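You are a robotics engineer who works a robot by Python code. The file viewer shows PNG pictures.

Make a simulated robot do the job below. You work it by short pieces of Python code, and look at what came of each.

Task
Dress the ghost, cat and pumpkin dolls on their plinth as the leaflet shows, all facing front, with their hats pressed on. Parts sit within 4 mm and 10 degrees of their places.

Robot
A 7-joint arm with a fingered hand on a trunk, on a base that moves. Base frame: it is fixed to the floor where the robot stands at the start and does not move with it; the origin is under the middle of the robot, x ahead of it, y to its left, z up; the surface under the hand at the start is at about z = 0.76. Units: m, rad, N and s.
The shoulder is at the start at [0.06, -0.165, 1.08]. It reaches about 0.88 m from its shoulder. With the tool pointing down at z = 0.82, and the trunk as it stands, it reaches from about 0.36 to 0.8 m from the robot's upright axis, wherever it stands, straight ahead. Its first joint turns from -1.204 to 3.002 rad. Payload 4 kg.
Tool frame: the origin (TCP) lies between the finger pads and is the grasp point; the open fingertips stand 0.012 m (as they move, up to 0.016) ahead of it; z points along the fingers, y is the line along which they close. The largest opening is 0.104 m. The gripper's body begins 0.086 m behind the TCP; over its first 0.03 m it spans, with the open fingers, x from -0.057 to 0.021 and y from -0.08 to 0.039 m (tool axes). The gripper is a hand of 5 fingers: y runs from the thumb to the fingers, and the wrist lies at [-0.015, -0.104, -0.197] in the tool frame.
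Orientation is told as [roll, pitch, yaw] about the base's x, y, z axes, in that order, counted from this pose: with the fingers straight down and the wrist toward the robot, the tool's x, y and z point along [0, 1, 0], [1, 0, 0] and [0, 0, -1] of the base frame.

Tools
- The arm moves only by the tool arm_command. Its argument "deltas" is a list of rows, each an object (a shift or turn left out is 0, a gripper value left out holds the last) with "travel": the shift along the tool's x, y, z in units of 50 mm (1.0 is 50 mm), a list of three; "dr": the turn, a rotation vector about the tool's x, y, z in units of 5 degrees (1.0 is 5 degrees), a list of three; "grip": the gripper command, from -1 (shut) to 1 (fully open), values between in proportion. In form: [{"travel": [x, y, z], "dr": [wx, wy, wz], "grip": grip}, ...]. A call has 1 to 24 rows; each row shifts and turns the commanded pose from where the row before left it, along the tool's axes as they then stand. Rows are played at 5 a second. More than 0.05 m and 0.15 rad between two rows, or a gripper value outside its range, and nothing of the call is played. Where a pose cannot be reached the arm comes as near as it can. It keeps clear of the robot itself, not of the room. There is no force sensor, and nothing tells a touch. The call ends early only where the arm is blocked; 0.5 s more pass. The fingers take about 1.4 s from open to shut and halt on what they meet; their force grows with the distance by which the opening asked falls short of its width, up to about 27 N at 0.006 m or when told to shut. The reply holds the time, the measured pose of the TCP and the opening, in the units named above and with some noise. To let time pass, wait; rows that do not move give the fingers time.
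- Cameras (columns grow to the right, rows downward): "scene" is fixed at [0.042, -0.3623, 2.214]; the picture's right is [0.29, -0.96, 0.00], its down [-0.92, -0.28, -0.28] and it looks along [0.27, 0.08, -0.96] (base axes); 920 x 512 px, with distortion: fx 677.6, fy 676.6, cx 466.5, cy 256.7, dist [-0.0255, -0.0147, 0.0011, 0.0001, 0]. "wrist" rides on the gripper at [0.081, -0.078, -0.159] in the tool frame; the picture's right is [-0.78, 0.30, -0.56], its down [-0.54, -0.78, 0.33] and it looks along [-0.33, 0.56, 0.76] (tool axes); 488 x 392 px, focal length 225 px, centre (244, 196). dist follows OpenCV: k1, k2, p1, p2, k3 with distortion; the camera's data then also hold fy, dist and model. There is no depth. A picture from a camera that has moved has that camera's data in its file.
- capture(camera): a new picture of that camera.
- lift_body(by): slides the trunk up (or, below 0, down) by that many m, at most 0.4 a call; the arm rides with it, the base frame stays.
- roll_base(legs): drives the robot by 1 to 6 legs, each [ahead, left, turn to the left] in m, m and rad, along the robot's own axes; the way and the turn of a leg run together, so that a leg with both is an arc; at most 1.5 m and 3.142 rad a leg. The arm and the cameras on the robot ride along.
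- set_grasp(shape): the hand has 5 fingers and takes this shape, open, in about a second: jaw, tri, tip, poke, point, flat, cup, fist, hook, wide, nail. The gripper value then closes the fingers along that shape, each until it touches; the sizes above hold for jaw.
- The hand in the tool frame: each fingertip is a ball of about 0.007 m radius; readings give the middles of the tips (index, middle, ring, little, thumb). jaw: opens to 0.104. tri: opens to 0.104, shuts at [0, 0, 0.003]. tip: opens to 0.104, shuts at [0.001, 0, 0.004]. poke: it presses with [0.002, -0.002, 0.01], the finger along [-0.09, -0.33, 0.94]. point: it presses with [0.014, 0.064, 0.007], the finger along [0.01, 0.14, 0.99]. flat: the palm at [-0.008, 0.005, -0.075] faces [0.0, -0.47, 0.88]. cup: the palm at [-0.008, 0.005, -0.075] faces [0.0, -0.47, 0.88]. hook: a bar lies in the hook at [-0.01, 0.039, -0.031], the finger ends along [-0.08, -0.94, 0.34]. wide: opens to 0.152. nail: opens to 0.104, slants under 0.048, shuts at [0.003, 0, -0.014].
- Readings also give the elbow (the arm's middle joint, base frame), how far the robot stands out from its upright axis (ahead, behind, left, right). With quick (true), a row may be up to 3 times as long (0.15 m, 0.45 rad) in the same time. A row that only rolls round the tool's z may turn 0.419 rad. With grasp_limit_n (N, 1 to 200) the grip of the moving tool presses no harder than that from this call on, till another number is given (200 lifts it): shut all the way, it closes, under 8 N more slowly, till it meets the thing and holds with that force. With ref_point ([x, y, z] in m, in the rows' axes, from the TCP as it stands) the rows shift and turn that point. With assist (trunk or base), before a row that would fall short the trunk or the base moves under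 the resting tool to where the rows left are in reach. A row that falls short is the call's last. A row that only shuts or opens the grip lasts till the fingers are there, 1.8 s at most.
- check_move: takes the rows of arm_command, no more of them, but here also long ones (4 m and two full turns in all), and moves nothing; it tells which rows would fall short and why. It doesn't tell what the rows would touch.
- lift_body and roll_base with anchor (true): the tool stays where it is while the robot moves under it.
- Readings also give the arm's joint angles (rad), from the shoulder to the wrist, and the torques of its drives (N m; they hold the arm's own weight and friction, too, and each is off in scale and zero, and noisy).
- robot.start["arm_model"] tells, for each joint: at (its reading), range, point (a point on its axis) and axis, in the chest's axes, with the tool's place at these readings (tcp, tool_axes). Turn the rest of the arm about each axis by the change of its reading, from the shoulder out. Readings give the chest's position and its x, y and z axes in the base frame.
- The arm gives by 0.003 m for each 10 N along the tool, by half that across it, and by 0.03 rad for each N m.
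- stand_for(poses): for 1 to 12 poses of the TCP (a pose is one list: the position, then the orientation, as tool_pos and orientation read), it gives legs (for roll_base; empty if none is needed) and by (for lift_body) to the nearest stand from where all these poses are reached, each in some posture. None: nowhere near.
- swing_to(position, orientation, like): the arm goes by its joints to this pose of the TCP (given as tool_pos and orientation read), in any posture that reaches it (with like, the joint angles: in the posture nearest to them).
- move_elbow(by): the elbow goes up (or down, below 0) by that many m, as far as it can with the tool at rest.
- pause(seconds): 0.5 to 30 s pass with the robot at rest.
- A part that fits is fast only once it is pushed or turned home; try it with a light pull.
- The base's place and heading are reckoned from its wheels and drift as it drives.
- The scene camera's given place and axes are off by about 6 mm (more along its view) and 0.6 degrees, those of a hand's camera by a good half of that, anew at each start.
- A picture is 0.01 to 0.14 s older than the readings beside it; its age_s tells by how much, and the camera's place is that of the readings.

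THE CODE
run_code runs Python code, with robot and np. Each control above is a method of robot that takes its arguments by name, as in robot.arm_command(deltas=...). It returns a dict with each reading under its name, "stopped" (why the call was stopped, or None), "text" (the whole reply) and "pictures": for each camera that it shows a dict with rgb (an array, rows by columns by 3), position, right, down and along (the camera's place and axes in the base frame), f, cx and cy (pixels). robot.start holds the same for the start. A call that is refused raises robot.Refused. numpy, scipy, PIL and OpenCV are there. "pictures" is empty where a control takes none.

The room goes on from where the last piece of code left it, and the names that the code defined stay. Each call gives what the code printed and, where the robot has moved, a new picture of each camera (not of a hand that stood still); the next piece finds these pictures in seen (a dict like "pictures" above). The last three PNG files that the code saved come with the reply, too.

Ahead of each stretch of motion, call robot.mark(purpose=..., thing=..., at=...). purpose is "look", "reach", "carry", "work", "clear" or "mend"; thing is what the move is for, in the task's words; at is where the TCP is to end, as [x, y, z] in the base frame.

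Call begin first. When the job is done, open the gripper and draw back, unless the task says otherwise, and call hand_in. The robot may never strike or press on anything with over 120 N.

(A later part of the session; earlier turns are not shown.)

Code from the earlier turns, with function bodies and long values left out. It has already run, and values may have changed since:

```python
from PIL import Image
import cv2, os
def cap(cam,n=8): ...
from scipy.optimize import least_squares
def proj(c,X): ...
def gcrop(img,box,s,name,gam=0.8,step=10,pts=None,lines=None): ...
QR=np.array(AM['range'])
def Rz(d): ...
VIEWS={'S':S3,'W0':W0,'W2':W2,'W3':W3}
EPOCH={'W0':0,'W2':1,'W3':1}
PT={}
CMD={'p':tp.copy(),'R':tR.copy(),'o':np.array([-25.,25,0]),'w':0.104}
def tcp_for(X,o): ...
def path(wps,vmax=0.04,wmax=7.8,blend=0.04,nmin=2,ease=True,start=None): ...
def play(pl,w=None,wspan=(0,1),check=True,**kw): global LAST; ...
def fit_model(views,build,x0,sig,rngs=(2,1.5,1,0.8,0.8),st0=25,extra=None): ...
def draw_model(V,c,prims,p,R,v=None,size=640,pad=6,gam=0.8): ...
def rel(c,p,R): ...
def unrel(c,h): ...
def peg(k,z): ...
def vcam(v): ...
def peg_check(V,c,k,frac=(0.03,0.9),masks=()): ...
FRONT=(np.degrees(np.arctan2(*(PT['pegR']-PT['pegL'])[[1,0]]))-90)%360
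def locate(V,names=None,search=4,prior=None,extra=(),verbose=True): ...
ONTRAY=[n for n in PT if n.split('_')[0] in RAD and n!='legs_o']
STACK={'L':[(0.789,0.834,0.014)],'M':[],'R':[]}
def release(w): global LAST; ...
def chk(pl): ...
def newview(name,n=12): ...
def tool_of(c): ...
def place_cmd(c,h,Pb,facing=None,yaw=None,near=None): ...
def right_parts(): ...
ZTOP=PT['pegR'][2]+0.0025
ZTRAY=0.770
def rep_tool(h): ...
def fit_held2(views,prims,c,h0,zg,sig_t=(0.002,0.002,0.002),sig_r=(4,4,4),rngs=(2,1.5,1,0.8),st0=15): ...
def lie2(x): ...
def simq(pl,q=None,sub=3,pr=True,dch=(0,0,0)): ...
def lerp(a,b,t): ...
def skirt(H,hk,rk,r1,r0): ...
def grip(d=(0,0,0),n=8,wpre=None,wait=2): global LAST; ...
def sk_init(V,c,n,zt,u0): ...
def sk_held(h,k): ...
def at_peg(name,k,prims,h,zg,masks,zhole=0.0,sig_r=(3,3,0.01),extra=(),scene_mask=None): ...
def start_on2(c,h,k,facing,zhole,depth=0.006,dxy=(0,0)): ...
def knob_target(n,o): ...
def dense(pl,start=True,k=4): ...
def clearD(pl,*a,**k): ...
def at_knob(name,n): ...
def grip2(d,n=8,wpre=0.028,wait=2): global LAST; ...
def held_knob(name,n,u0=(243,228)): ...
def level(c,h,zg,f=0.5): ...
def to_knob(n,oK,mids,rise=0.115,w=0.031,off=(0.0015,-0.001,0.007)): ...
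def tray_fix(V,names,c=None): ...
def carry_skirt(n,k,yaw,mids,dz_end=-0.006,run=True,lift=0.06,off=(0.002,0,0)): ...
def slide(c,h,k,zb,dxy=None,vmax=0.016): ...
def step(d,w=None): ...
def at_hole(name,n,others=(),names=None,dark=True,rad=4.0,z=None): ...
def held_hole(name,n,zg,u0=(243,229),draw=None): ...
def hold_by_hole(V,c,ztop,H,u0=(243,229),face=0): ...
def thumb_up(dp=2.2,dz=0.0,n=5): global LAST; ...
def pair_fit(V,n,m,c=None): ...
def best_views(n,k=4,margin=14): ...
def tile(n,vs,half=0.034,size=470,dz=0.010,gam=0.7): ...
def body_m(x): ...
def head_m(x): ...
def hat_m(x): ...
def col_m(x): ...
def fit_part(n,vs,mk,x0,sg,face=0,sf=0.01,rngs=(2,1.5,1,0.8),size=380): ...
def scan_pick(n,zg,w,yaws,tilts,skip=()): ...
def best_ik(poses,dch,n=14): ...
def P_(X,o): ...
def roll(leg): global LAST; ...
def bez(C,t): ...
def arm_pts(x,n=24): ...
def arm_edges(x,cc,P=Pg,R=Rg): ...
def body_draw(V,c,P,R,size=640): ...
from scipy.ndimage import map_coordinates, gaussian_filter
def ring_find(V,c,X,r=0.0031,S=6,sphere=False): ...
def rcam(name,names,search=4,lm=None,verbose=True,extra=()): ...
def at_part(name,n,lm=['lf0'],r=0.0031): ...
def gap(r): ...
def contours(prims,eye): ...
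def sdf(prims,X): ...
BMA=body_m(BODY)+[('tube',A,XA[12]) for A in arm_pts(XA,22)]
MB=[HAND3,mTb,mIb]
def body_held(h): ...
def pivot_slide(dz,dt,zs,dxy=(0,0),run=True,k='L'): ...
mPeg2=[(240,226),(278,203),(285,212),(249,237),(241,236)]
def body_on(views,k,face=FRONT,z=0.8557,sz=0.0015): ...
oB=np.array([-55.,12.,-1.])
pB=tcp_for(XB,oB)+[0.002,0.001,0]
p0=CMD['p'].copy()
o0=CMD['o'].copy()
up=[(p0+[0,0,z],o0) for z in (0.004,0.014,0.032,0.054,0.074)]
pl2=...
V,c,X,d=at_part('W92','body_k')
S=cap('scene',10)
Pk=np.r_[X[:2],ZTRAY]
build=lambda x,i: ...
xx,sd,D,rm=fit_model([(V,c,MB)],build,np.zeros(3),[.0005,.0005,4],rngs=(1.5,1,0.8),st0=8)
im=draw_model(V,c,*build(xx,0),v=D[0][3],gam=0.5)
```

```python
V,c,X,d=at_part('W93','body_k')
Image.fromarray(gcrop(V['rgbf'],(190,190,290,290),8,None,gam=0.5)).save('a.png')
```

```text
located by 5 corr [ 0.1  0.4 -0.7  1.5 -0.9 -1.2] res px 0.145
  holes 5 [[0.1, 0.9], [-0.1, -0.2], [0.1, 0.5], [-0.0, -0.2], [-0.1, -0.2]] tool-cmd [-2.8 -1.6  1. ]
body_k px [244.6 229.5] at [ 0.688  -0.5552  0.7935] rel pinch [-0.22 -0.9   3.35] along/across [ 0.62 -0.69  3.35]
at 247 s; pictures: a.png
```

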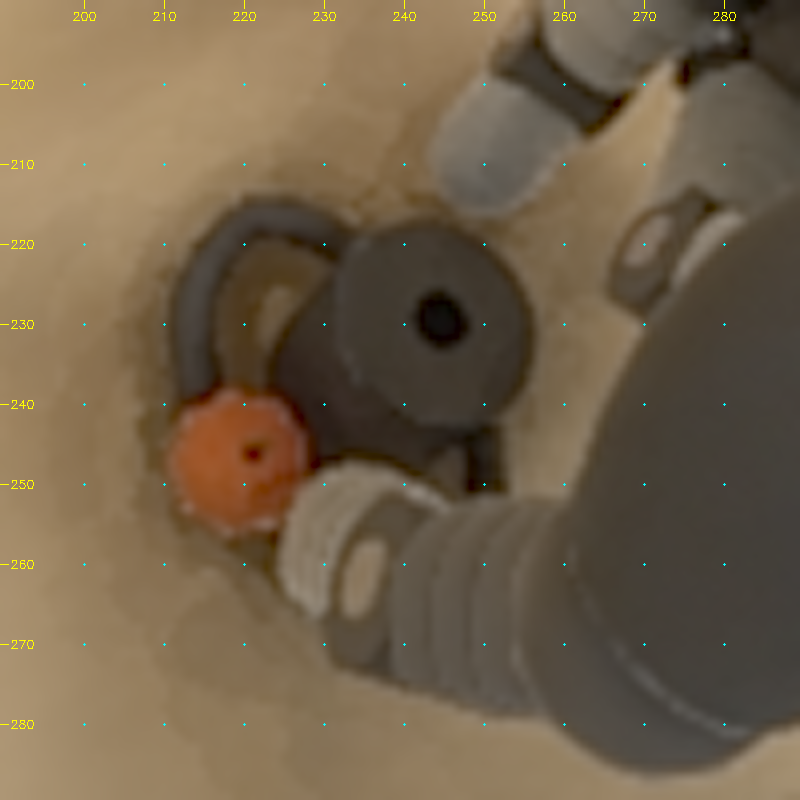

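```python
Xk=X.copy()
r=grip(Rz(-55)@np.array([0.0002,-0.0003,-0.0004]),n=6); print(gap(r))
```

```text
t 249.1 stopped None pos [ 0.6874 -0.5547  0.7943] err mm [-2.7 -1.6  2.1] rot err mrad [-6.  6. -7.] w 0.0212 
  q [1.333, 0.761, -2.014, 1.262, 0.7, -0.906, 2.121] elbow [0.3451, -0.6076, 1.1727] tq [21.37, 1.07, 5.82, -0.77, -0.69, -0.23, 0.02] tips [0.0003, 0.0174, 0.0038] [0.0005, -0.0181, 0.0032] trunk [-0.738, 0.172]
0.0215
at 249 s; pictures: scene, wrist
```

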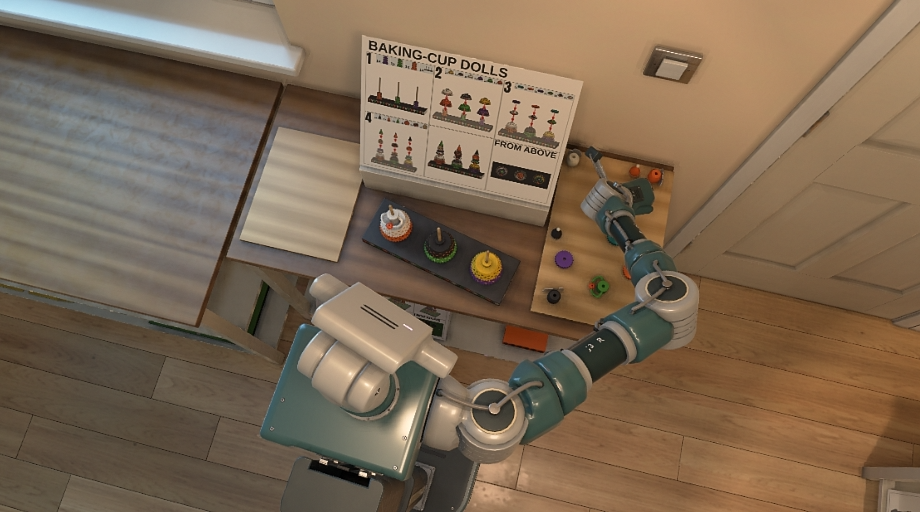

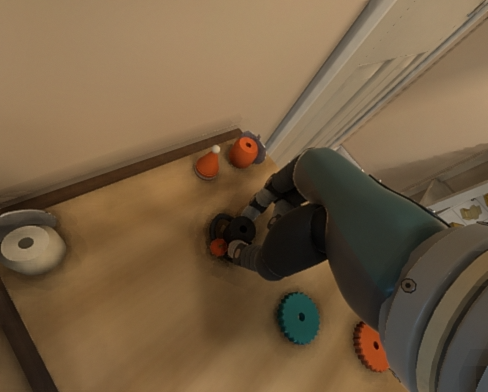

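```python
V=newview('W94'); c=rcam('W94',[n for n in right_parts() if n!='body_k'],lm=['lf0'])
h0=rel(c,np.r_[Xk[:2]*0.5+PT['body_k'][:2]*0.5,ZTRAY],Rz(89.7))
h,im=fit_held2([(V,c,MB)],BMA,c,h0,0.0197,sig_t=(0.001,0.001,0.0004),sig_r=(1.5,1.5,3),st0=8); rep_tool(h)
Image.fromarray(np.hstack([im,cv2.resize(gcrop(V['rgbf'],(200,200,280,280),8,None,gam=0.5),(640,640))])).save('a.png')
pa,oa=place_cmd(c,h,peg('M',ZTOP+0.012),facing=FRONT,near=25); print(pa,oa)
```

```text
located by 4 corr [ 0.3 -0.2  0.2  0.2 -0.4 -0.8] res px 0.078
  holes 4 [[0.0, -0.1], [0.1, 0.4], [-0.1, -0.1], [0.1, -0.0]] tool-cmd [-3.6 -1.8  1.3]
held shift mm [0.83 0.65 0.73] rot deg [-3.89 -0.12  2.53] sd [0.08 0.34 0.63] [0.87 0.48 0.52] res 0.19
  axis [-0.0035  0.0677  0.9977] facing 92.2 bottom [ 0.6886 -0.5557  0.7708]
axis point nearest the pinch [1.3 0.3 0.3] at height 19.2 axis in tool [ 0.2344 -0.039  -0.9714] side axis in tool [-0.8271 -0.533  -0.1782]
[ 0.4545 -0.1988  0.9612] [22.0037 13.5572  2.2971]
at 249 s; pictures: a.png
```

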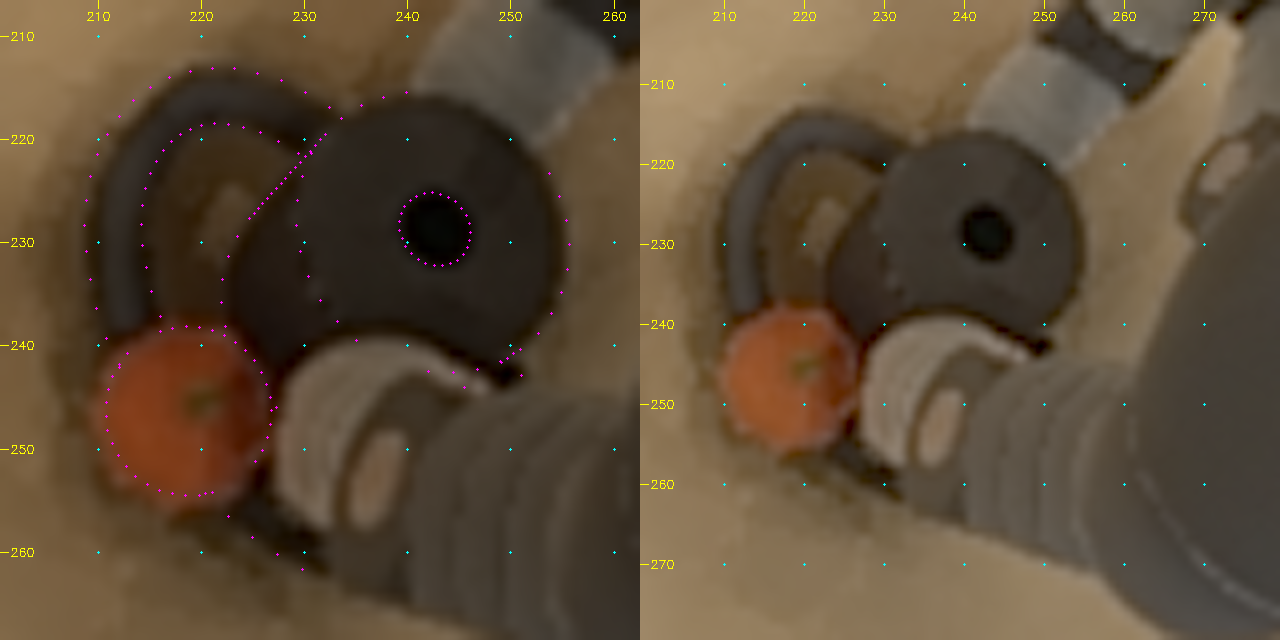

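```python
ONTRAY.remove('body_k')
robot.mark(purpose='carry',thing='black body',at=[float(a) for a in pa])
p0=CMD['p'].copy(); o0=CMD['o'].copy()
r=play([(p0+[0,0,z],o0) for z in (0.004,0.012,0.02)]); print(gap(r))
```

```text
t 250.1 stopped None pos [ 0.6874 -0.5559  0.813 ] err mm [-2.7 -2.8  0.8] rot err mrad [-9.  6. -7.] w 0.0212 
  q [1.365, 0.789, -2.002, 1.307, 0.714, -0.939, 2.096] elbow [0.3419, -0.614, 1.1827] tq [20.9, 0.8, 6.09, -1.06, -0.59, -0.08, -0.02] tips [0.0003, 0.0174, 0.0038] [0.0005, -0.0181, 0.0032] trunk [-0.738, 0.172]
0.0215
at 250 s; pictures: scene, wrist
```

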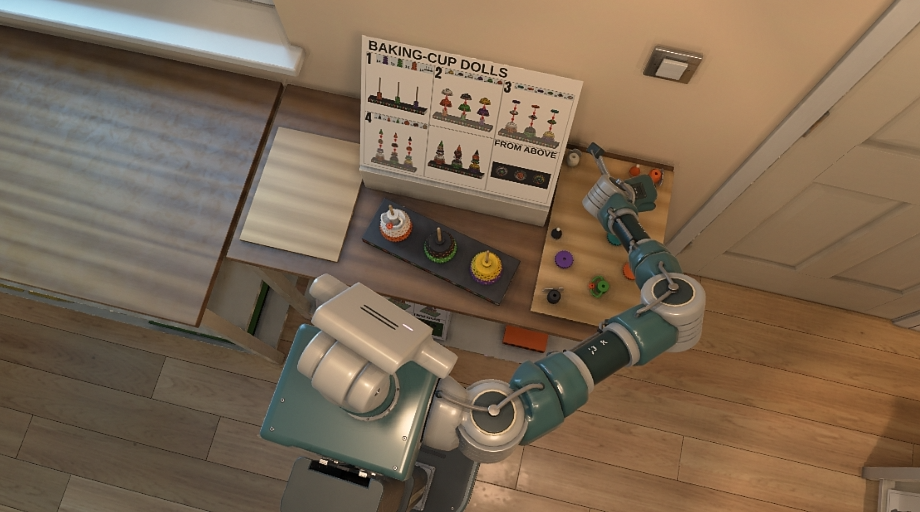

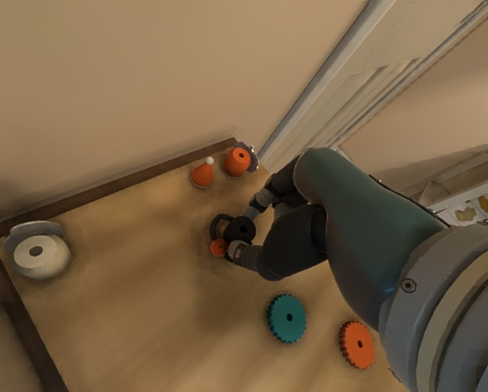

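```python
V=newview('W95'); c=rcam('W95',right_parts(),lm=['lf0'])
h2,im=fit_held2([(V,c,MB)],BMA,c,h,0.0197,sig_t=(0.001,0.001,0.0006),sig_r=(2,2,3),st0=8); rep_tool(h2)
Image.fromarray(np.hstack([im,cv2.resize(gcrop(V['rgbf'],(200,200,280,280),8,None,gam=0.5),(640,640))])).save('a.png')
pa,oa=place_cmd(c,h2,peg('M',ZTOP+0.012),facing=FRONT,near=25); print(pa,oa)
```

```text
located by 5 corr [ 0.1 -0.7  0.9 -1.  -0.6  0.2] res px 0.06
  holes 5 [[0.0, -0.1], [0.0, -0.1], [0.2, 0.3], [-0.1, -0.0], [0.1, -0.0]] tool-cmd [-4.  -2.4 -0.1]
held shift mm [-0.12 -0.18 -0.06] rot deg [-0.78  0.59  0.17] sd [0.08 0.23 0.44] [0.71 0.48 0.48] res 0.18
  axis [0.0053 0.0809 0.9967] facing 92.5 bottom [ 0.688  -0.5566  0.7894]
axis point nearest the pinch [1.1 0.4 0.3] at height 19.3 axis in tool [ 0.2498 -0.0444 -0.9673] side axis in tool [-0.8264 -0.5303 -0.1891]
[ 0.4543 -0.1987  0.9613] [21.7127 14.4686  2.631 ]
at 250 s; pictures: a.png
```

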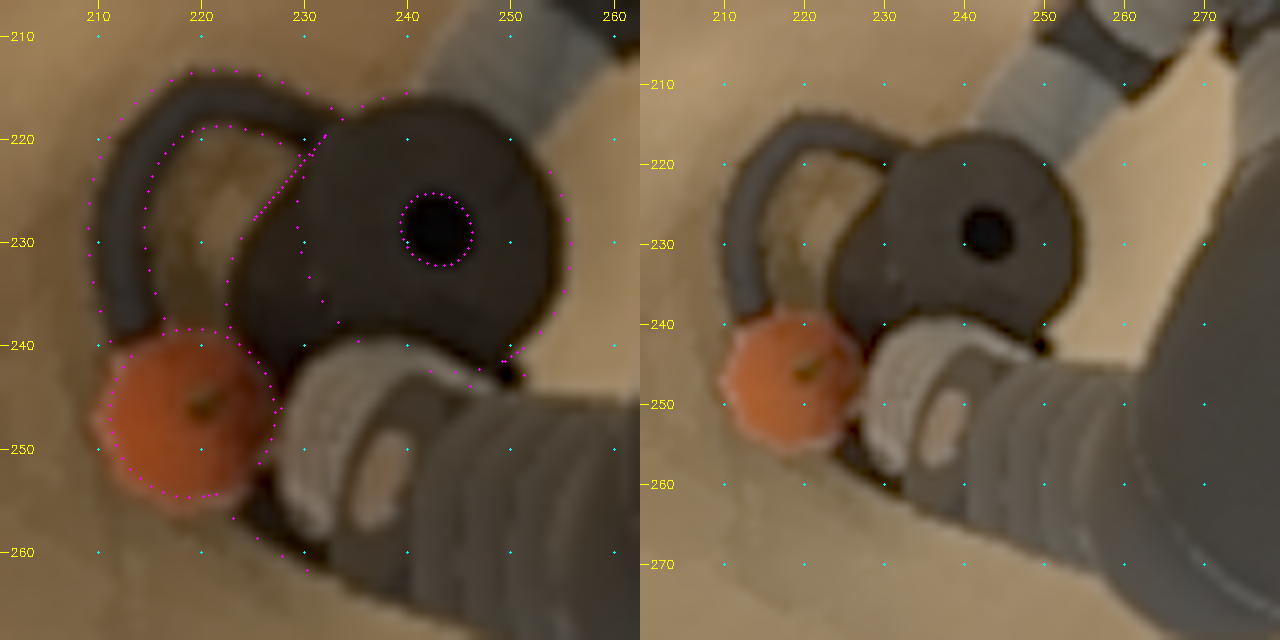

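```python
hk=level(c,h2,0.0197,0.5)
pa,oa=place_cmd(c,hk,peg('M',ZTOP+0.012),facing=FRONT,near=25); pa=pa+[0.002,0,0.0005]; print(pa,oa)
p0=CMD['p'].copy()
pl=path([(p0+[-0.01,0,0.05],o0),(np.array([0.56,-0.46,0.95]),(-25,13,0)),(np.array([0.475,-0.27,0.985]),oa-[8,0,0]),(pa+[0,0,0.012],oa),(pa,oa)],blend=0.04,vmax=0.035)
clearD(pl,0.022,held=body_held(hk),thr=0.02); chk(pl); Q=simq(pl[::2]+[pl[-1],(pa-[0,0,0.085],oa)]); print(QR)
```

```text
[ 0.4562 -0.1987  0.9618] [22.1616 13.0441  0.7436]
clearance mm: [(4, 'pegM', 'held', 64), (11, 'table', 'held', 0)]
16 rows: every row is in reach
[ 1.39  0.82 -2.    1.35  0.73 -0.95  2.08] 0.0
[ 1.51  0.96 -2.    1.63  0.71 -1.01  2.01] 0.0
[ 1.58  1.1  -2.01  1.89  0.68 -1.01  1.89] 0.0
[ 1.65  1.18 -2.01  2.1   0.7  -0.99  1.74] 0.0
[ 1.68  1.15 -2.01  2.21  0.72 -0.96  1.64] 0.0
[ 1.7   1.06 -2.    2.29  0.76 -0.94  1.56] 0.0
[ 1.7   0.92 -1.98  2.32  0.79 -0.91  1.52] 0.0
[ 1.65  0.74 -1.96  2.29  0.75 -0.93  1.56] 0.0
[ 1.63  0.73 -1.96  2.28  0.72 -0.92  1.57] 0.0
[ 1.41  0.69 -2.01  2.16  0.46 -0.87  1.62] 0.0
[[-1.1519  2.9671]
 [-0.4014  2.5656]
 [-2.5656  2.5656]
 [ 0.0349  2.5133]
 [-2.8623  2.8623]
 [-2.0071  2.0071]
 [-3.002   3.002 ]]
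at 250 s; pictures: scene, wrist
```

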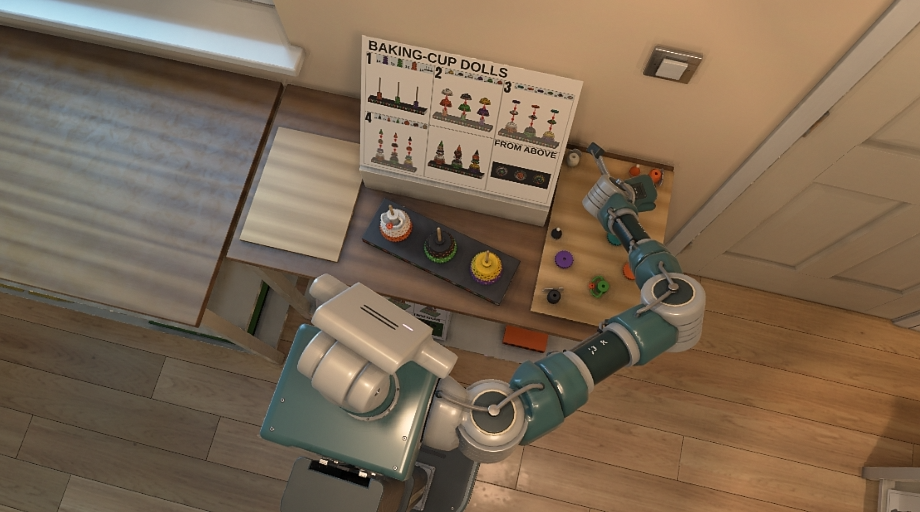

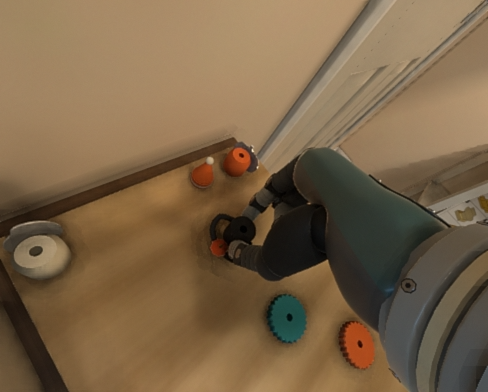

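```python
r=play(pl); print(gap(r))
```

```text
t 254.4 stopped None pos [ 0.4563 -0.1961  0.9608] err mm [ 0.1  2.6 -1. ] rot err mrad [ -4.   3. -11.] w 0.0216 
  q [1.627, 0.7, -1.972, 2.272, 0.71, -0.937, 1.592] elbow [0.368, -0.5883, 1.2533] tq [16.83, -0.79, 6.63, 1.51, -0.54, 0.52, -0.04] tips [0.0003, 0.0174, 0.0038] [0.0005, -0.0181, 0.0032] trunk [-0.738, 0.172]
0.0215
at 254 s; pictures: scene, wrist
```

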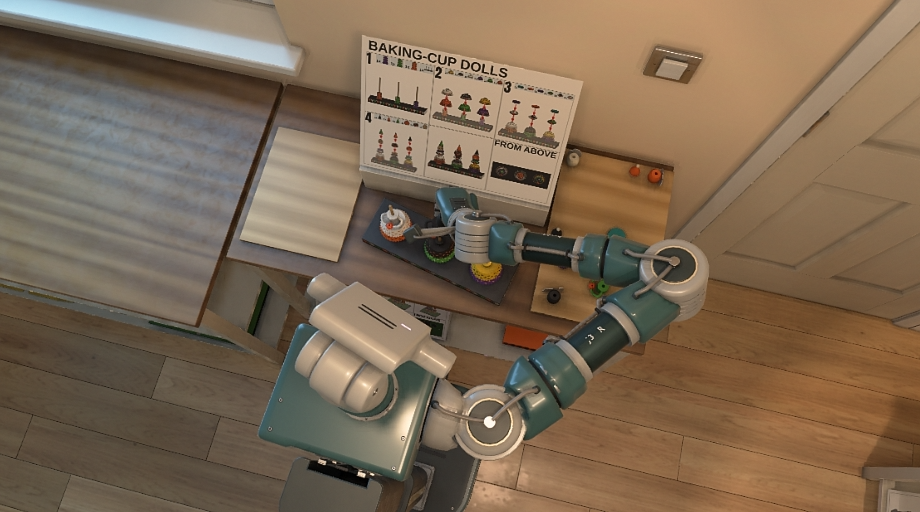

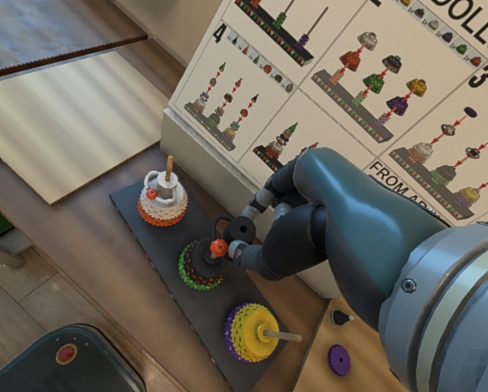

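```python
V,c,h3,im=at_peg('W96','M',BMA,hk,0.0197,MB,sig_r=(1,1,2))
peg_check(V,c,'M',frac=(0.03,0.45),masks=MB)
Image.fromarray(np.hstack([im,cv2.resize(gcrop(V['rgbf'],(170,190,280,300),6,None,gam=0.6,pts=[proj(c,PT['pegM']),proj(c,peg('M',0.856))]),(640,640))])).save('a.png')
```

```text
located by 26 corr [-0.1 -1.9 -0.6  1.2  2.   0.6] res px 0.031
pegs seen 0 tool minus cmd [-0.7  0.4 -0.8] [-6.  5. -8.]
held shift mm [-0.45  0.09  0.96] rot deg [-0.47 -2.21  1.22] sd [0.33 0.07 0.69] [0.44 0.76 0.49] res 0.14
  axis [-0.0339  0.0135  0.9993] facing 171.0 bottom [ 0.4556 -0.1964  0.9392]
axis point nearest the pinch [1.3 0.  0.3] at height 18.3 axis in tool [ 0.2466 -0.0457 -0.968 ] side axis in tool [-0.8377 -0.5123 -0.1893]
hole entry minus peg top [ 1.53  0.21 12.64]
peg M seen offset along [-0.09 -1.   -0.  ] mm: nan -0.43 n 3
at 254 s; pictures: a.png
```

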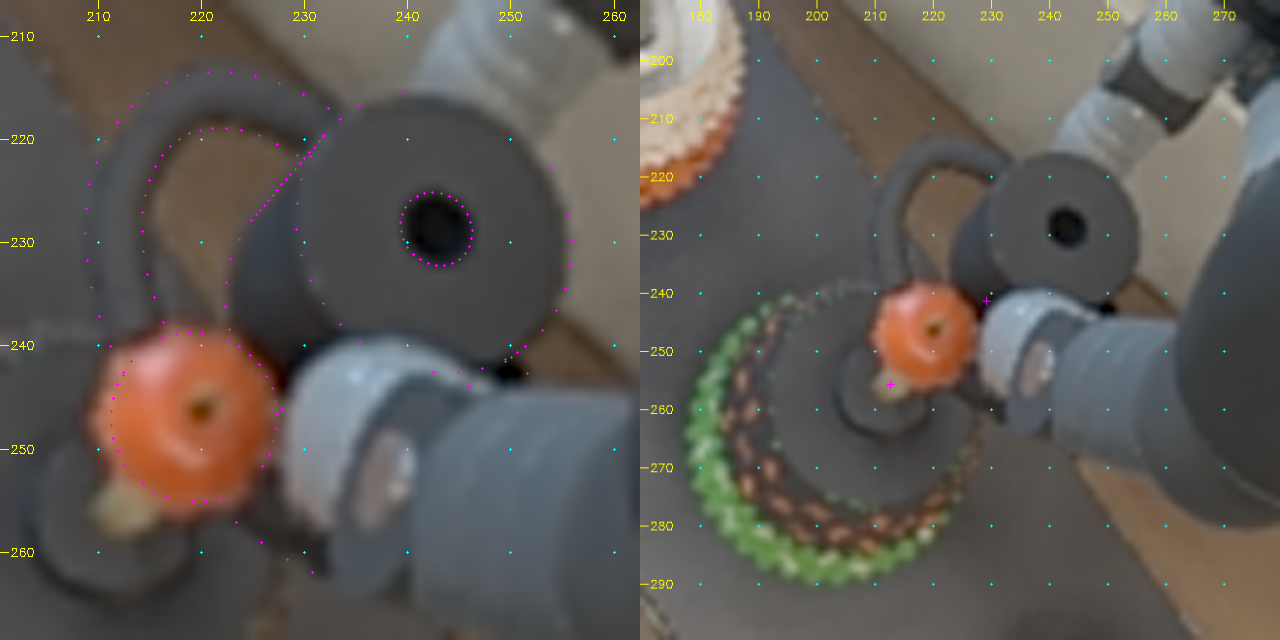

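```python
ims=[]
for k in 'LR':
    u=proj(c,PT['peg'+k]); b=(int(u[0])-25,int(u[1])-20,int(u[0])+25,int(u[1])+30)
    ims.append(cv2.resize(gcrop(V['rgbf'],b,10,None,pts=[u,proj(c,peg(k,0.8795 if k=='L' else 0.856))]),(500,500)))
    peg_check(V,c,k,frac=(0.03,0.28))
xx,im=body_on([(V,c,[]),(VIEWS['W91'],locate(VIEWS['W91'])[0],MB+[mPeg2])],'L')
Image.fromarray(np.hstack(ims)).save('a.png'); Image.fromarray(im).save('b.png')
```

```text
peg L seen offset along [ 0.67 -0.74  0.  ] mm: 0.21 0.22 n 24
peg R seen offset along [-0.85 -0.53 -0.  ] mm: -0.08 0.02 n 34
located by 16 corr [ 1.4 -0.2 -0.2 -2.6  0.1 -1.8] res px 0.057
body on L shift [ 0.72 -0.06 -1.55] facing 176.2 +- 0.4 res 0.22
at 254 s; pictures: a.png, b.png
```

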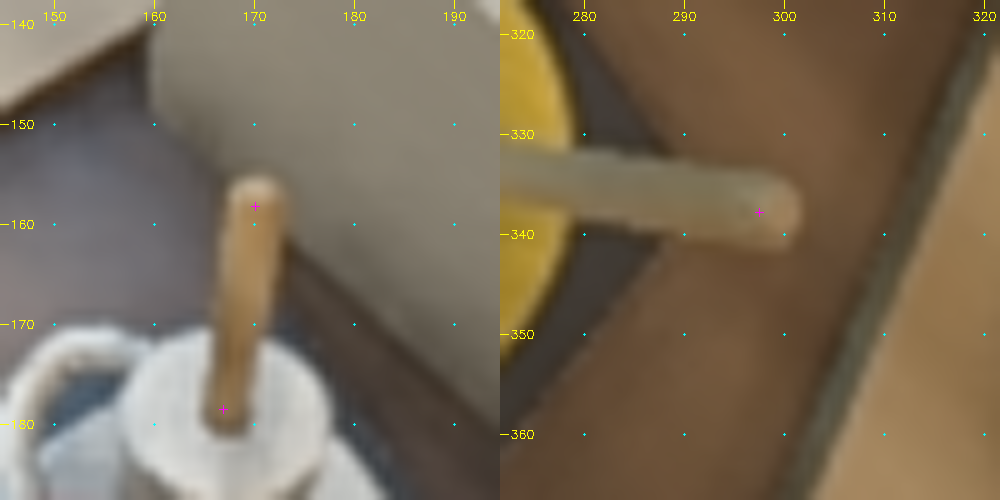

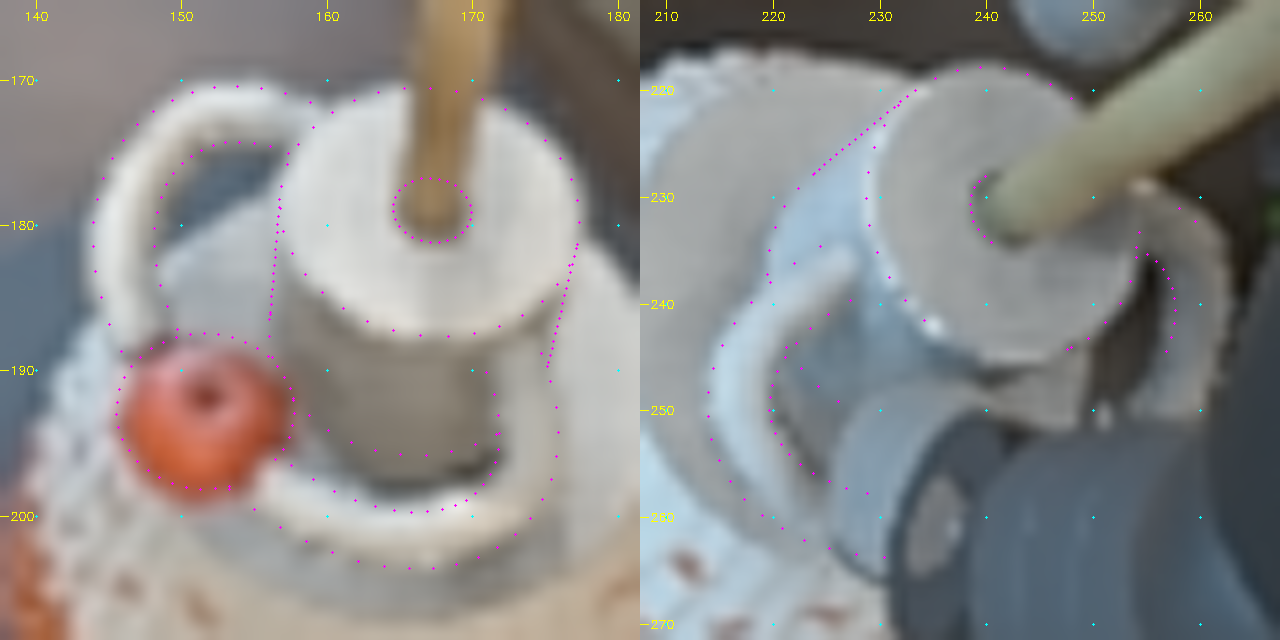

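```python
p_,R_=unrel(c,h3); hm=rel(c,p_+[0.0002,0,-0.0005],R_)
hk=level(c,hm,0.0197,0.7)
r=start_on2(c,hk,'M',FRONT,0.0,depth=0.009); print(gap(r))
```

```text
move [ -1.1  -0.5 -12.1] [-0.8  0.4  0.5]
t 256.1 stopped None pos [ 0.4562 -0.1976  0.942 ] err mm [1.  1.6 1.4] rot err mrad [-3.  6. -6.] w 0.0216 
  q [1.59, 0.691, -1.997, 2.25, 0.658, -0.918, 1.621] elbow [0.3691, -0.5883, 1.24] tq [16.85, 0.06, 6.71, 2.64, -0.8, 0.41, 0.05] tips [0.0003, 0.0174, 0.0038] [0.0005, -0.0181, 0.0032] trunk [-0.738, 0.172]
0.0215
at 256 s; pictures: scene, wrist
```

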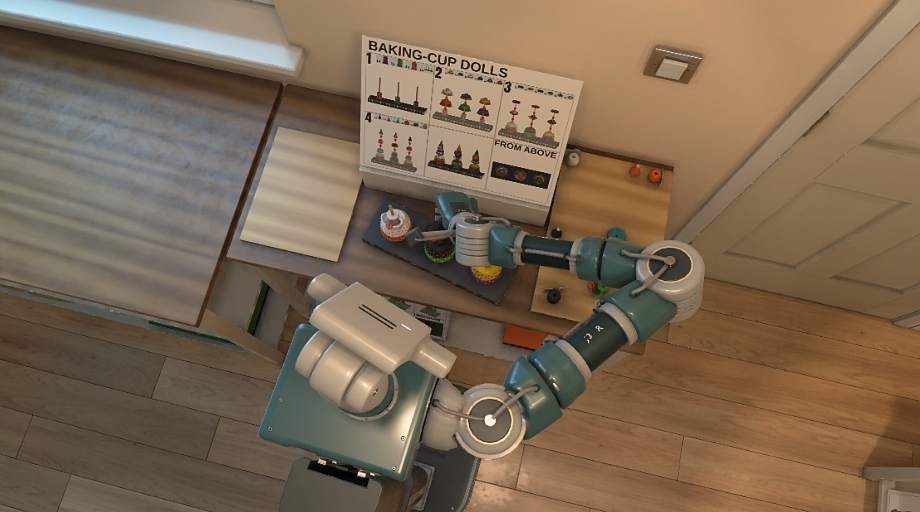

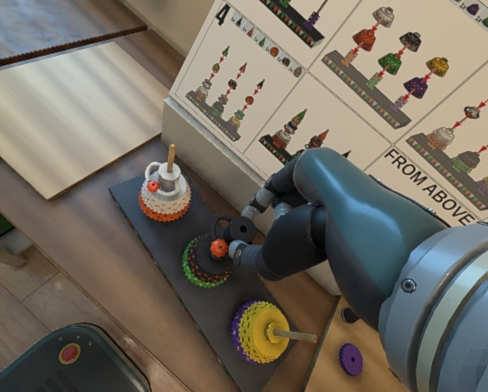

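```python
V,c,h4,im=at_peg('W97','M',BMA,h3,0.0197,MB,sig_r=(1,1,2))
Image.fromarray(np.hstack([im,cv2.resize(gcrop(V['rgbf'],(170,190,280,300),6,None,gam=0.6,pts=[proj(c,PT['pegM']),proj(c,peg('M',0.856))]),(640,640))])).save('a.png')
print(ring_find(V,c,unrel(c,h4)[0]+[0,0,0.0235],0.0031,3))
```

```text
located by 24 corr [ 0.8 -1.2 -0.7  0.6  1.6  0.5] res px 0.036
pegs seen 0 tool minus cmd [-0.5  0.9 -0.1] [-3.  8. -4.]
held shift mm [-1.83  0.06  3.43] rot deg [-1.15  0.51 -0.72] sd [0.32 0.06 0.7 ] [0.45 0.72 0.45] res 0.11
  axis [-0.0119  0.0278  0.9995] facing 169.9 bottom [ 0.4524 -0.1966  0.9222]
axis point nearest the pinch [ 1.9 -1.7  0.6] at height 14.8 axis in tool [ 0.2619 -0.0298 -0.9646] side axis in tool [-0.8263 -0.5234 -0.2082]
hole entry minus peg top [-1.66  0.01 -4.36]
[242.9488 228.6084]
at 256 s; pictures: a.png
```

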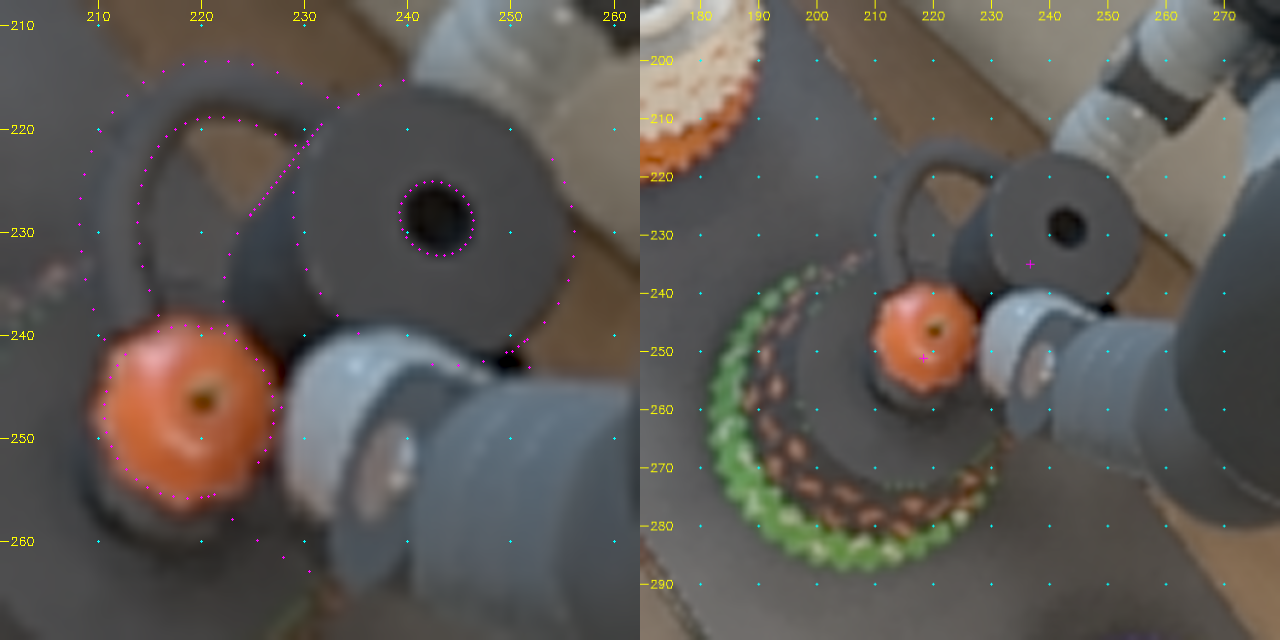

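```python
p_,R_=unrel(c,hk); print(p_-peg('M',p_[2]))
pl=path([(CMD['p']+[0,-0.0002,-0.008],CMD['o']),(CMD['p']+[0,-0.0003,0.8553-p_[2]],CMD['o'])],vmax=0.016,blend=0.003)
cl=clearD(pl,0.022,skip=('dollM',),thr=0.015,tips=False); print(pl[-1])
assert all(a[0]>=2 for a in cl)
r=play(pl); print(gap(r))
```

```text
[0.0001 0.0005 0.    ]
clearance mm: [(8, 'pegM', 'curl', 13)]
(array([ 0.4552, -0.1995,  0.8777]), array([21.3286, 13.4783,  1.2082]))
t 257.8 stopped None pos [ 0.4566 -0.1979  0.8771] err mm [ 1.4  1.6 -0.6] rot err mrad [-3.  6. -6.] w 0.0217 
  q [1.436, 0.667, -2.037, 2.155, 0.471, -0.873, 1.665] elbow [0.3749, -0.5842, 1.1973] tq [16.68, 0.32, 6.1, 3.88, -0.66, 0.21, 0.04] tips [0.0003, 0.0174, 0.0038] [0.002, -0.0175, 0.0036] trunk [-0.738, 0.172]
0.0209
at 258 s; pictures: scene, wrist
```

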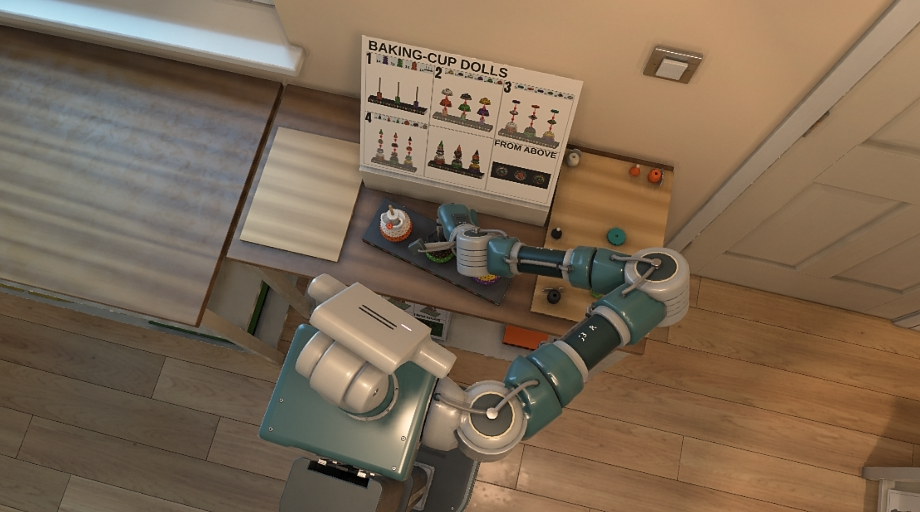

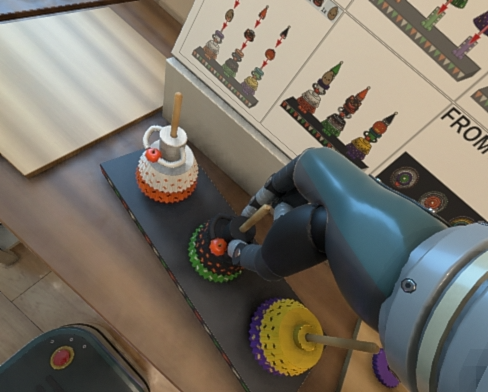

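```python
V=newview('W98'); c,x=locate(V); pt,Rt=tool_of(c); print((pt-CMD['p'])*1e3)
xx,im=body_on([(V,c,MB+[mPeg2])],'M',z=0.8545,sz=0.001)
Image.fromarray(np.hstack([im,cv2.resize(gcrop(V['rgbf'],(195,195,295,295),6.4,None,gam=0.6),(640,640))])).save('a.png')
print(unrel(c,hk)[0])
```

```text
located by 14 corr [-0.3 -0.5 -1.  -0.6 -1.  -1. ] res px 0.063
[-0.2642  0.6151 -1.2439]
body on M shift [-1.14  0.4   2.08] facing 168.5 +- 0.4 res 0.11
[ 0.4545 -0.1966  0.8542]
at 258 s; pictures: a.png
```

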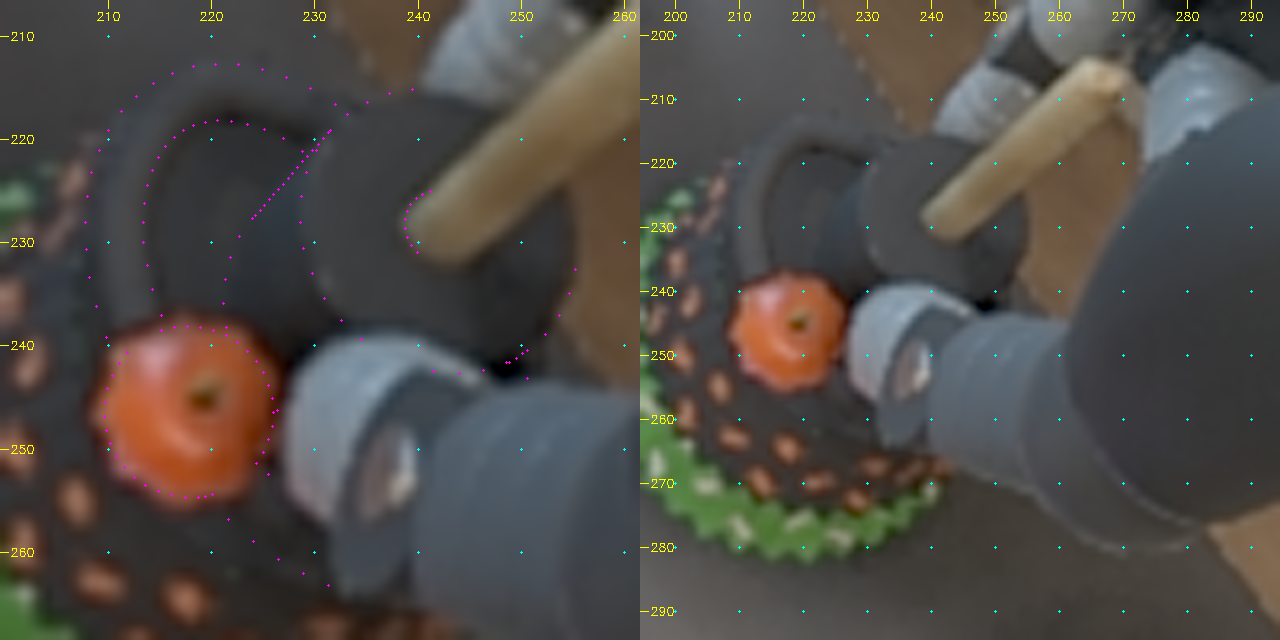

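```python
robot.mark(purpose='clear',thing='black body',at=[float(CMD['p'][0]),float(CMD['p'][1]),0.96])
r=release(0.033)
```

```text
t 259.3 stopped None pos [ 0.4561 -0.1969  0.8763] err mm [ 0.9  2.6 -1.4] rot err mrad [-5.  5. -3.] w 0.0331 
  q [1.436, 0.667, -2.037, 2.157, 0.471, -0.873, 1.665] elbow [0.3681, -0.5835, 1.1947] tq [16.83, 0.34, 6.13, 3.72, -0.71, 0.25, 0.05] tips [0.0003, 0.0233, 0.0042] [0.0013, -0.0255, 0.0026] trunk [-0.738, 0.172]
at 259 s; pictures: scene, wrist
```

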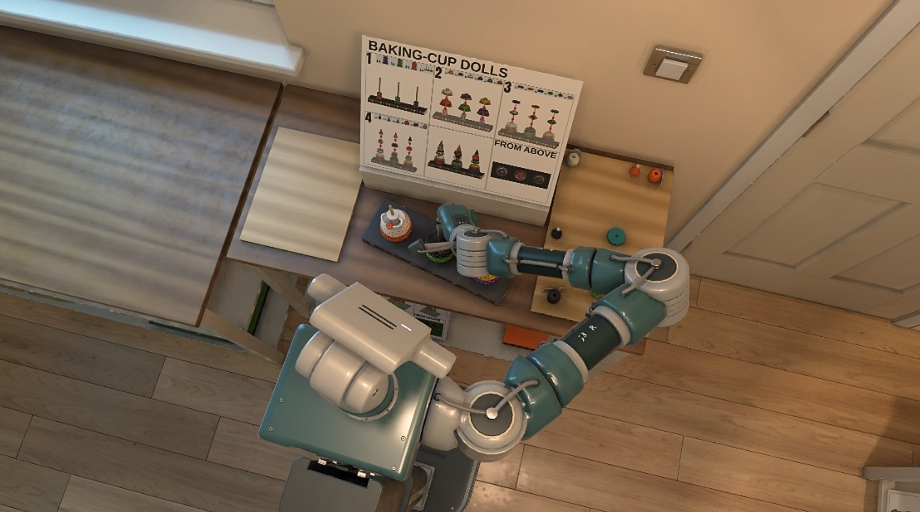

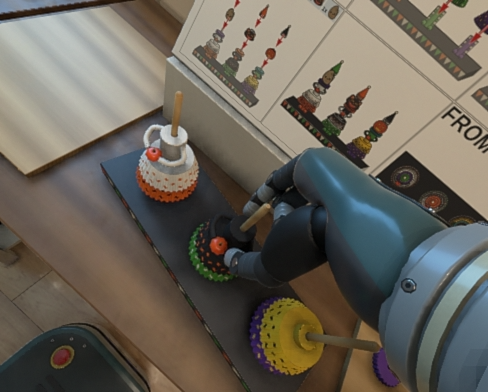

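```python
V=newview('W99'); c,x=locate(V); c99=c
xx,im=body_on([(V,c,MB+[mPeg2])],'M',z=0.8545,sz=0.001)
c96=locate(VIEWS['W96'])[0]; c97=locate(VIEWS['W97'])[0]
xx,im2=body_on([(V,c,[]),(VIEWS['W96'],c96,[])],'L',z=0.8545,sz=0.001)
Image.fromarray(np.hstack([im,im2])).save('a.png')
STACK['M']=STACK['M']+[(0.856,0.8785,0.0125),(0.860,0.875,0.029)]
scan_pick('body_g',0.7897,0.035,[-60,-55,-50,-45],[6,12,18,24])
for t in (12,16,20):
  for yw in (25,28):
    o=(yw,t,0); print(t,yw,best_ik([(tcp_for(peg('R',z),o),o) for z in (0.97,0.958,0.876)],np.zeros(3))[0])
```

```text
located by 13 corr [ 0.2 -0.3  0.4  0.4 -1.   0.1] res px 0.072
body on M shift [-1.72  0.33  4.13] facing 167.5 +- 0.5 res 0.19
located by 26 corr [-0.1 -1.9 -0.6  1.2  2.   0.6] res px 0.031
located by 24 corr [ 0.8 -1.2 -0.7  0.6  1.6  0.5] res px 0.036
body on L shift [ 0.61 -0.23 -0.03] facing 176.1 +- 0.3 res 0.2
body_g
  t   6  29col_o  29col_o  29col_o  29col_o
  t  12  30col_o  29col_o  29col_o  29col_o
  t  18    .      29col_o  29col_o  29col_o
  t  24    .      29col_o  29col_o  29col_o
12 25 [0.1138 0.1261 0.2498]
12 28 [0.131  0.1431 0.2653]
16 25 [0.1397 0.1523 0.2777]
16 28 [0.1592 0.1717 0.2954]
20 25 [0.1676 0.1807 0.3083]
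20 28 [0.1892 0.2022 0.3282]
at 259 s; pictures: a.png
```

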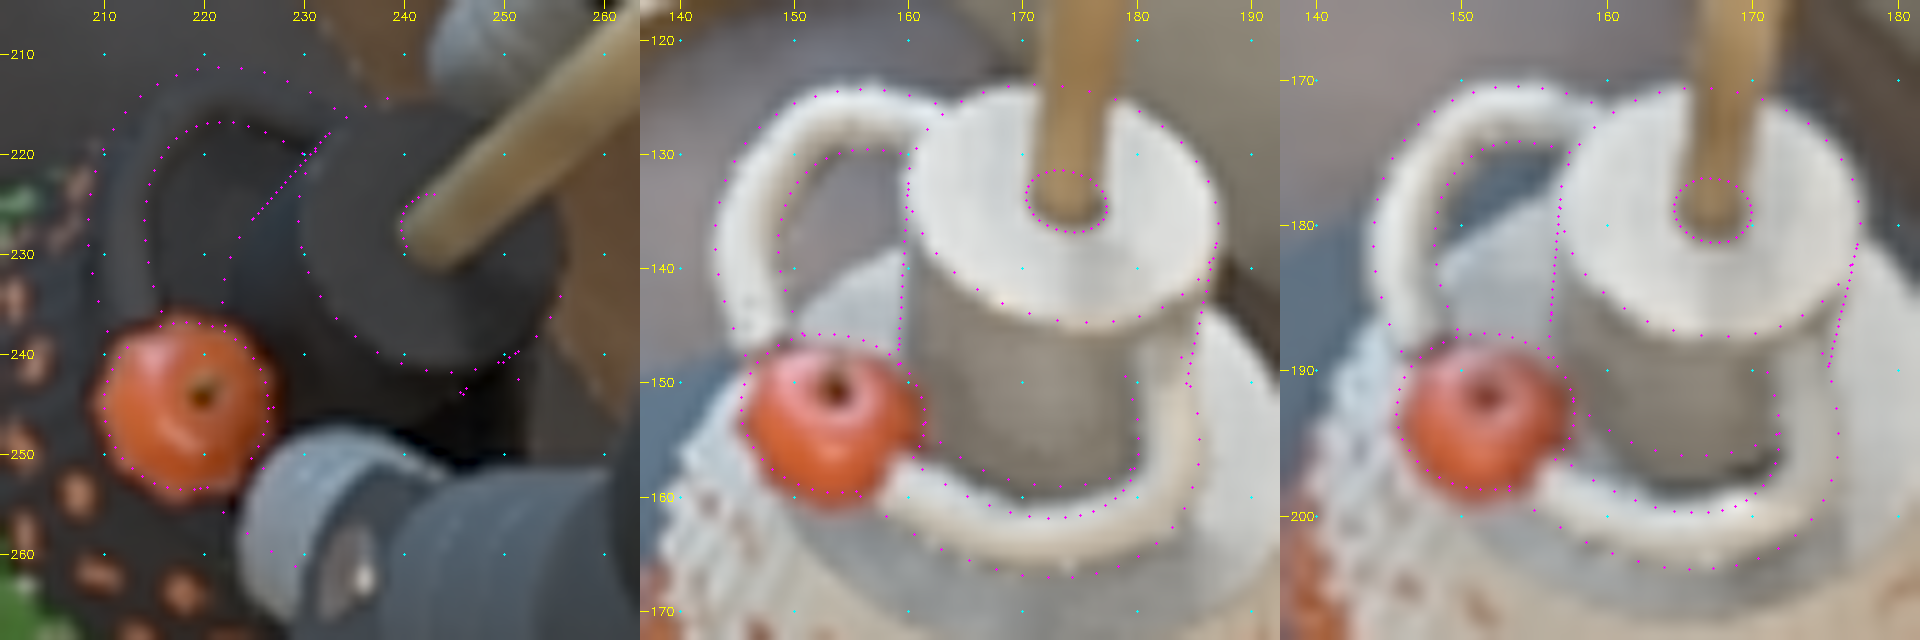

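```python
def tri(obs,X0):
    s=least_squares(lambda X:np.concatenate([(proj(c,X)-np.array(u))*w for c,u,w in obs]),X0,x_scale=1e-3); return s.x,s.fun
def darkspot(V,u,r=2.2,ch=0):
    im=V['rgbf'][...,ch]; u=np.array(u,float)
    for it in range(4):
        g=np.arange(-r,r+.01,0.1); Q=np.stack(np.meshgrid(g,g),-1).reshape(-1,2); Q=Q[np.linalg.norm(Q,axis=1)<r]+u
        v=map_coordinates(im,[Q[:,1],Q[:,0]],order=3); w=np.clip(np.percentile(v,60)-v,0,None); u=(Q*w[:,None]).sum(0)/w.sum()
    return u
obs=[(c99,darkspot(VIEWS['W99'],(153.6,150.4)),1),(c96,darkspot(VIEWS['W96'],(151.7,191.8),1.8),1),(c97,darkspot(VIEWS['W97'],(153,184),1.8),1)]
print([o[1] for o in obs])
Xs,res=tri(obs,peg('L',0.87)+[-0.02,0,0]); dd=Xs-peg('L',0.8545); print(dd*1e3,np.degrees(np.arctan2(dd[1],dd[0]))%360,res.round(2))
cS=vcam('S92') if 'S92' in EPOCH else None
```

```text
[array([153.6917, 150.5533]), array([151.7466, 191.6398]), array([153.0171, 183.9965])]
[-21.3343   0.9848  12.9957] 177.3570831226009 [-0.08 -0.    0.03  0.01  0.06 -0.  ]
at 259 s; pictures: none, as the robot has not moved
```

```python
oB=np.array([-50.,16.,-1.]); XB=np.r_[PT['body_g'][:2],0.7897]; pB=tcp_for(XB,oB)+[0.0025,0.001,0]
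p0=CMD['p'].copy(); o0=CMD['o'].copy()
up=[(p0+[0,0,z],o0) for z in (0.004,0.014,0.032,0.056,0.077)]
pl2=path([(p0+[0,0,0.090],o0),(np.array([0.47,-0.37,0.97]),(-10,15,0)),(np.array([0.475,-0.52,0.89]),oB+[8,0,0]),(pB+[0,0,0.045],oB),(pB+[0,0,0.013],oB)],blend=0.03,start=up[-1])
cl=clearD(up+pl2,0.034,thr=0.018); ok=chk(up+pl2); Q=simq((up+pl2)[::3]+[pl2[-1]])
if ok and all(a[0]>=4 or a[1] in('dollM','body_g') for a in cl):
    play(up[:4])
    robot.mark(purpose='reach',thing='green body',at=[float(a) for a in pB])
    r=play(up[4:]+pl2,w=0.035,wspan=(0.3,0.6))
```

```text
clearance mm: [(-8, 'dollM', 'itip', 0), (1, 'body_g', 'ttip', 72), (8, 'pegM', 'curl', 0)]
18 rows: every row is in reach
[ 1.45  0.69 -2.04  2.17  0.47 -0.86  1.66] 0.0
[ 1.58  0.72 -2.01  2.25  0.63 -0.9   1.62] 0.0
[ 1.66  0.88 -1.99  2.35  0.69 -0.96  1.65] 0.0
[ 1.65  1.2  -2.02  2.41  0.61 -1.04  1.75] 0.0
[ 1.54  1.37 -2.08  2.33  0.4  -1.06  2.  ] 0.0
[ 1.38  1.37 -2.13  2.13  0.24 -1.05  2.32] 0.0
[ 1.29  1.29 -2.15  2.03  0.15 -1.02  2.46] 0.0
t 260.7 stopped None pos [ 0.4566 -0.1968  0.9336] err mm [ 1.4  2.7 -0.1] rot err mrad [-3.  4. -5.] w 0.0325 
  q [1.574, 0.691, -2.005, 2.241, 0.632, -0.911, 1.628] elbow [0.3696, -0.5874, 1.2364] tq [17.2, -0.6, 6.66, 2.06, -0.52, 0.5, -0.04] tips [0.0003, 0.0233, 0.0042] [0.0002, -0.0248, 0.0024] trunk [-0.738, 0.172]
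t 264.0 stopped None pos [ 0.4692 -0.5562  0.8058] err mm [-4.   1.8 -0.3] rot err mrad [-10.   4.  -9.] w 0.0339 
  q [1.276, 1.286, -2.129, 2.056, 0.164, -1.068, 2.449] elbow [0.1989, -0.7069, 1.1996] tq [10.15, 2.08, 5.27, 2.87, -0.75, -0.33, 0.07] tips [0.0014, 0.0238, 0.0035] [0.0002, -0.0248, 0.0024] trunk [-0.738, 0.172]
at 264 s; pictures: scene, wrist
```

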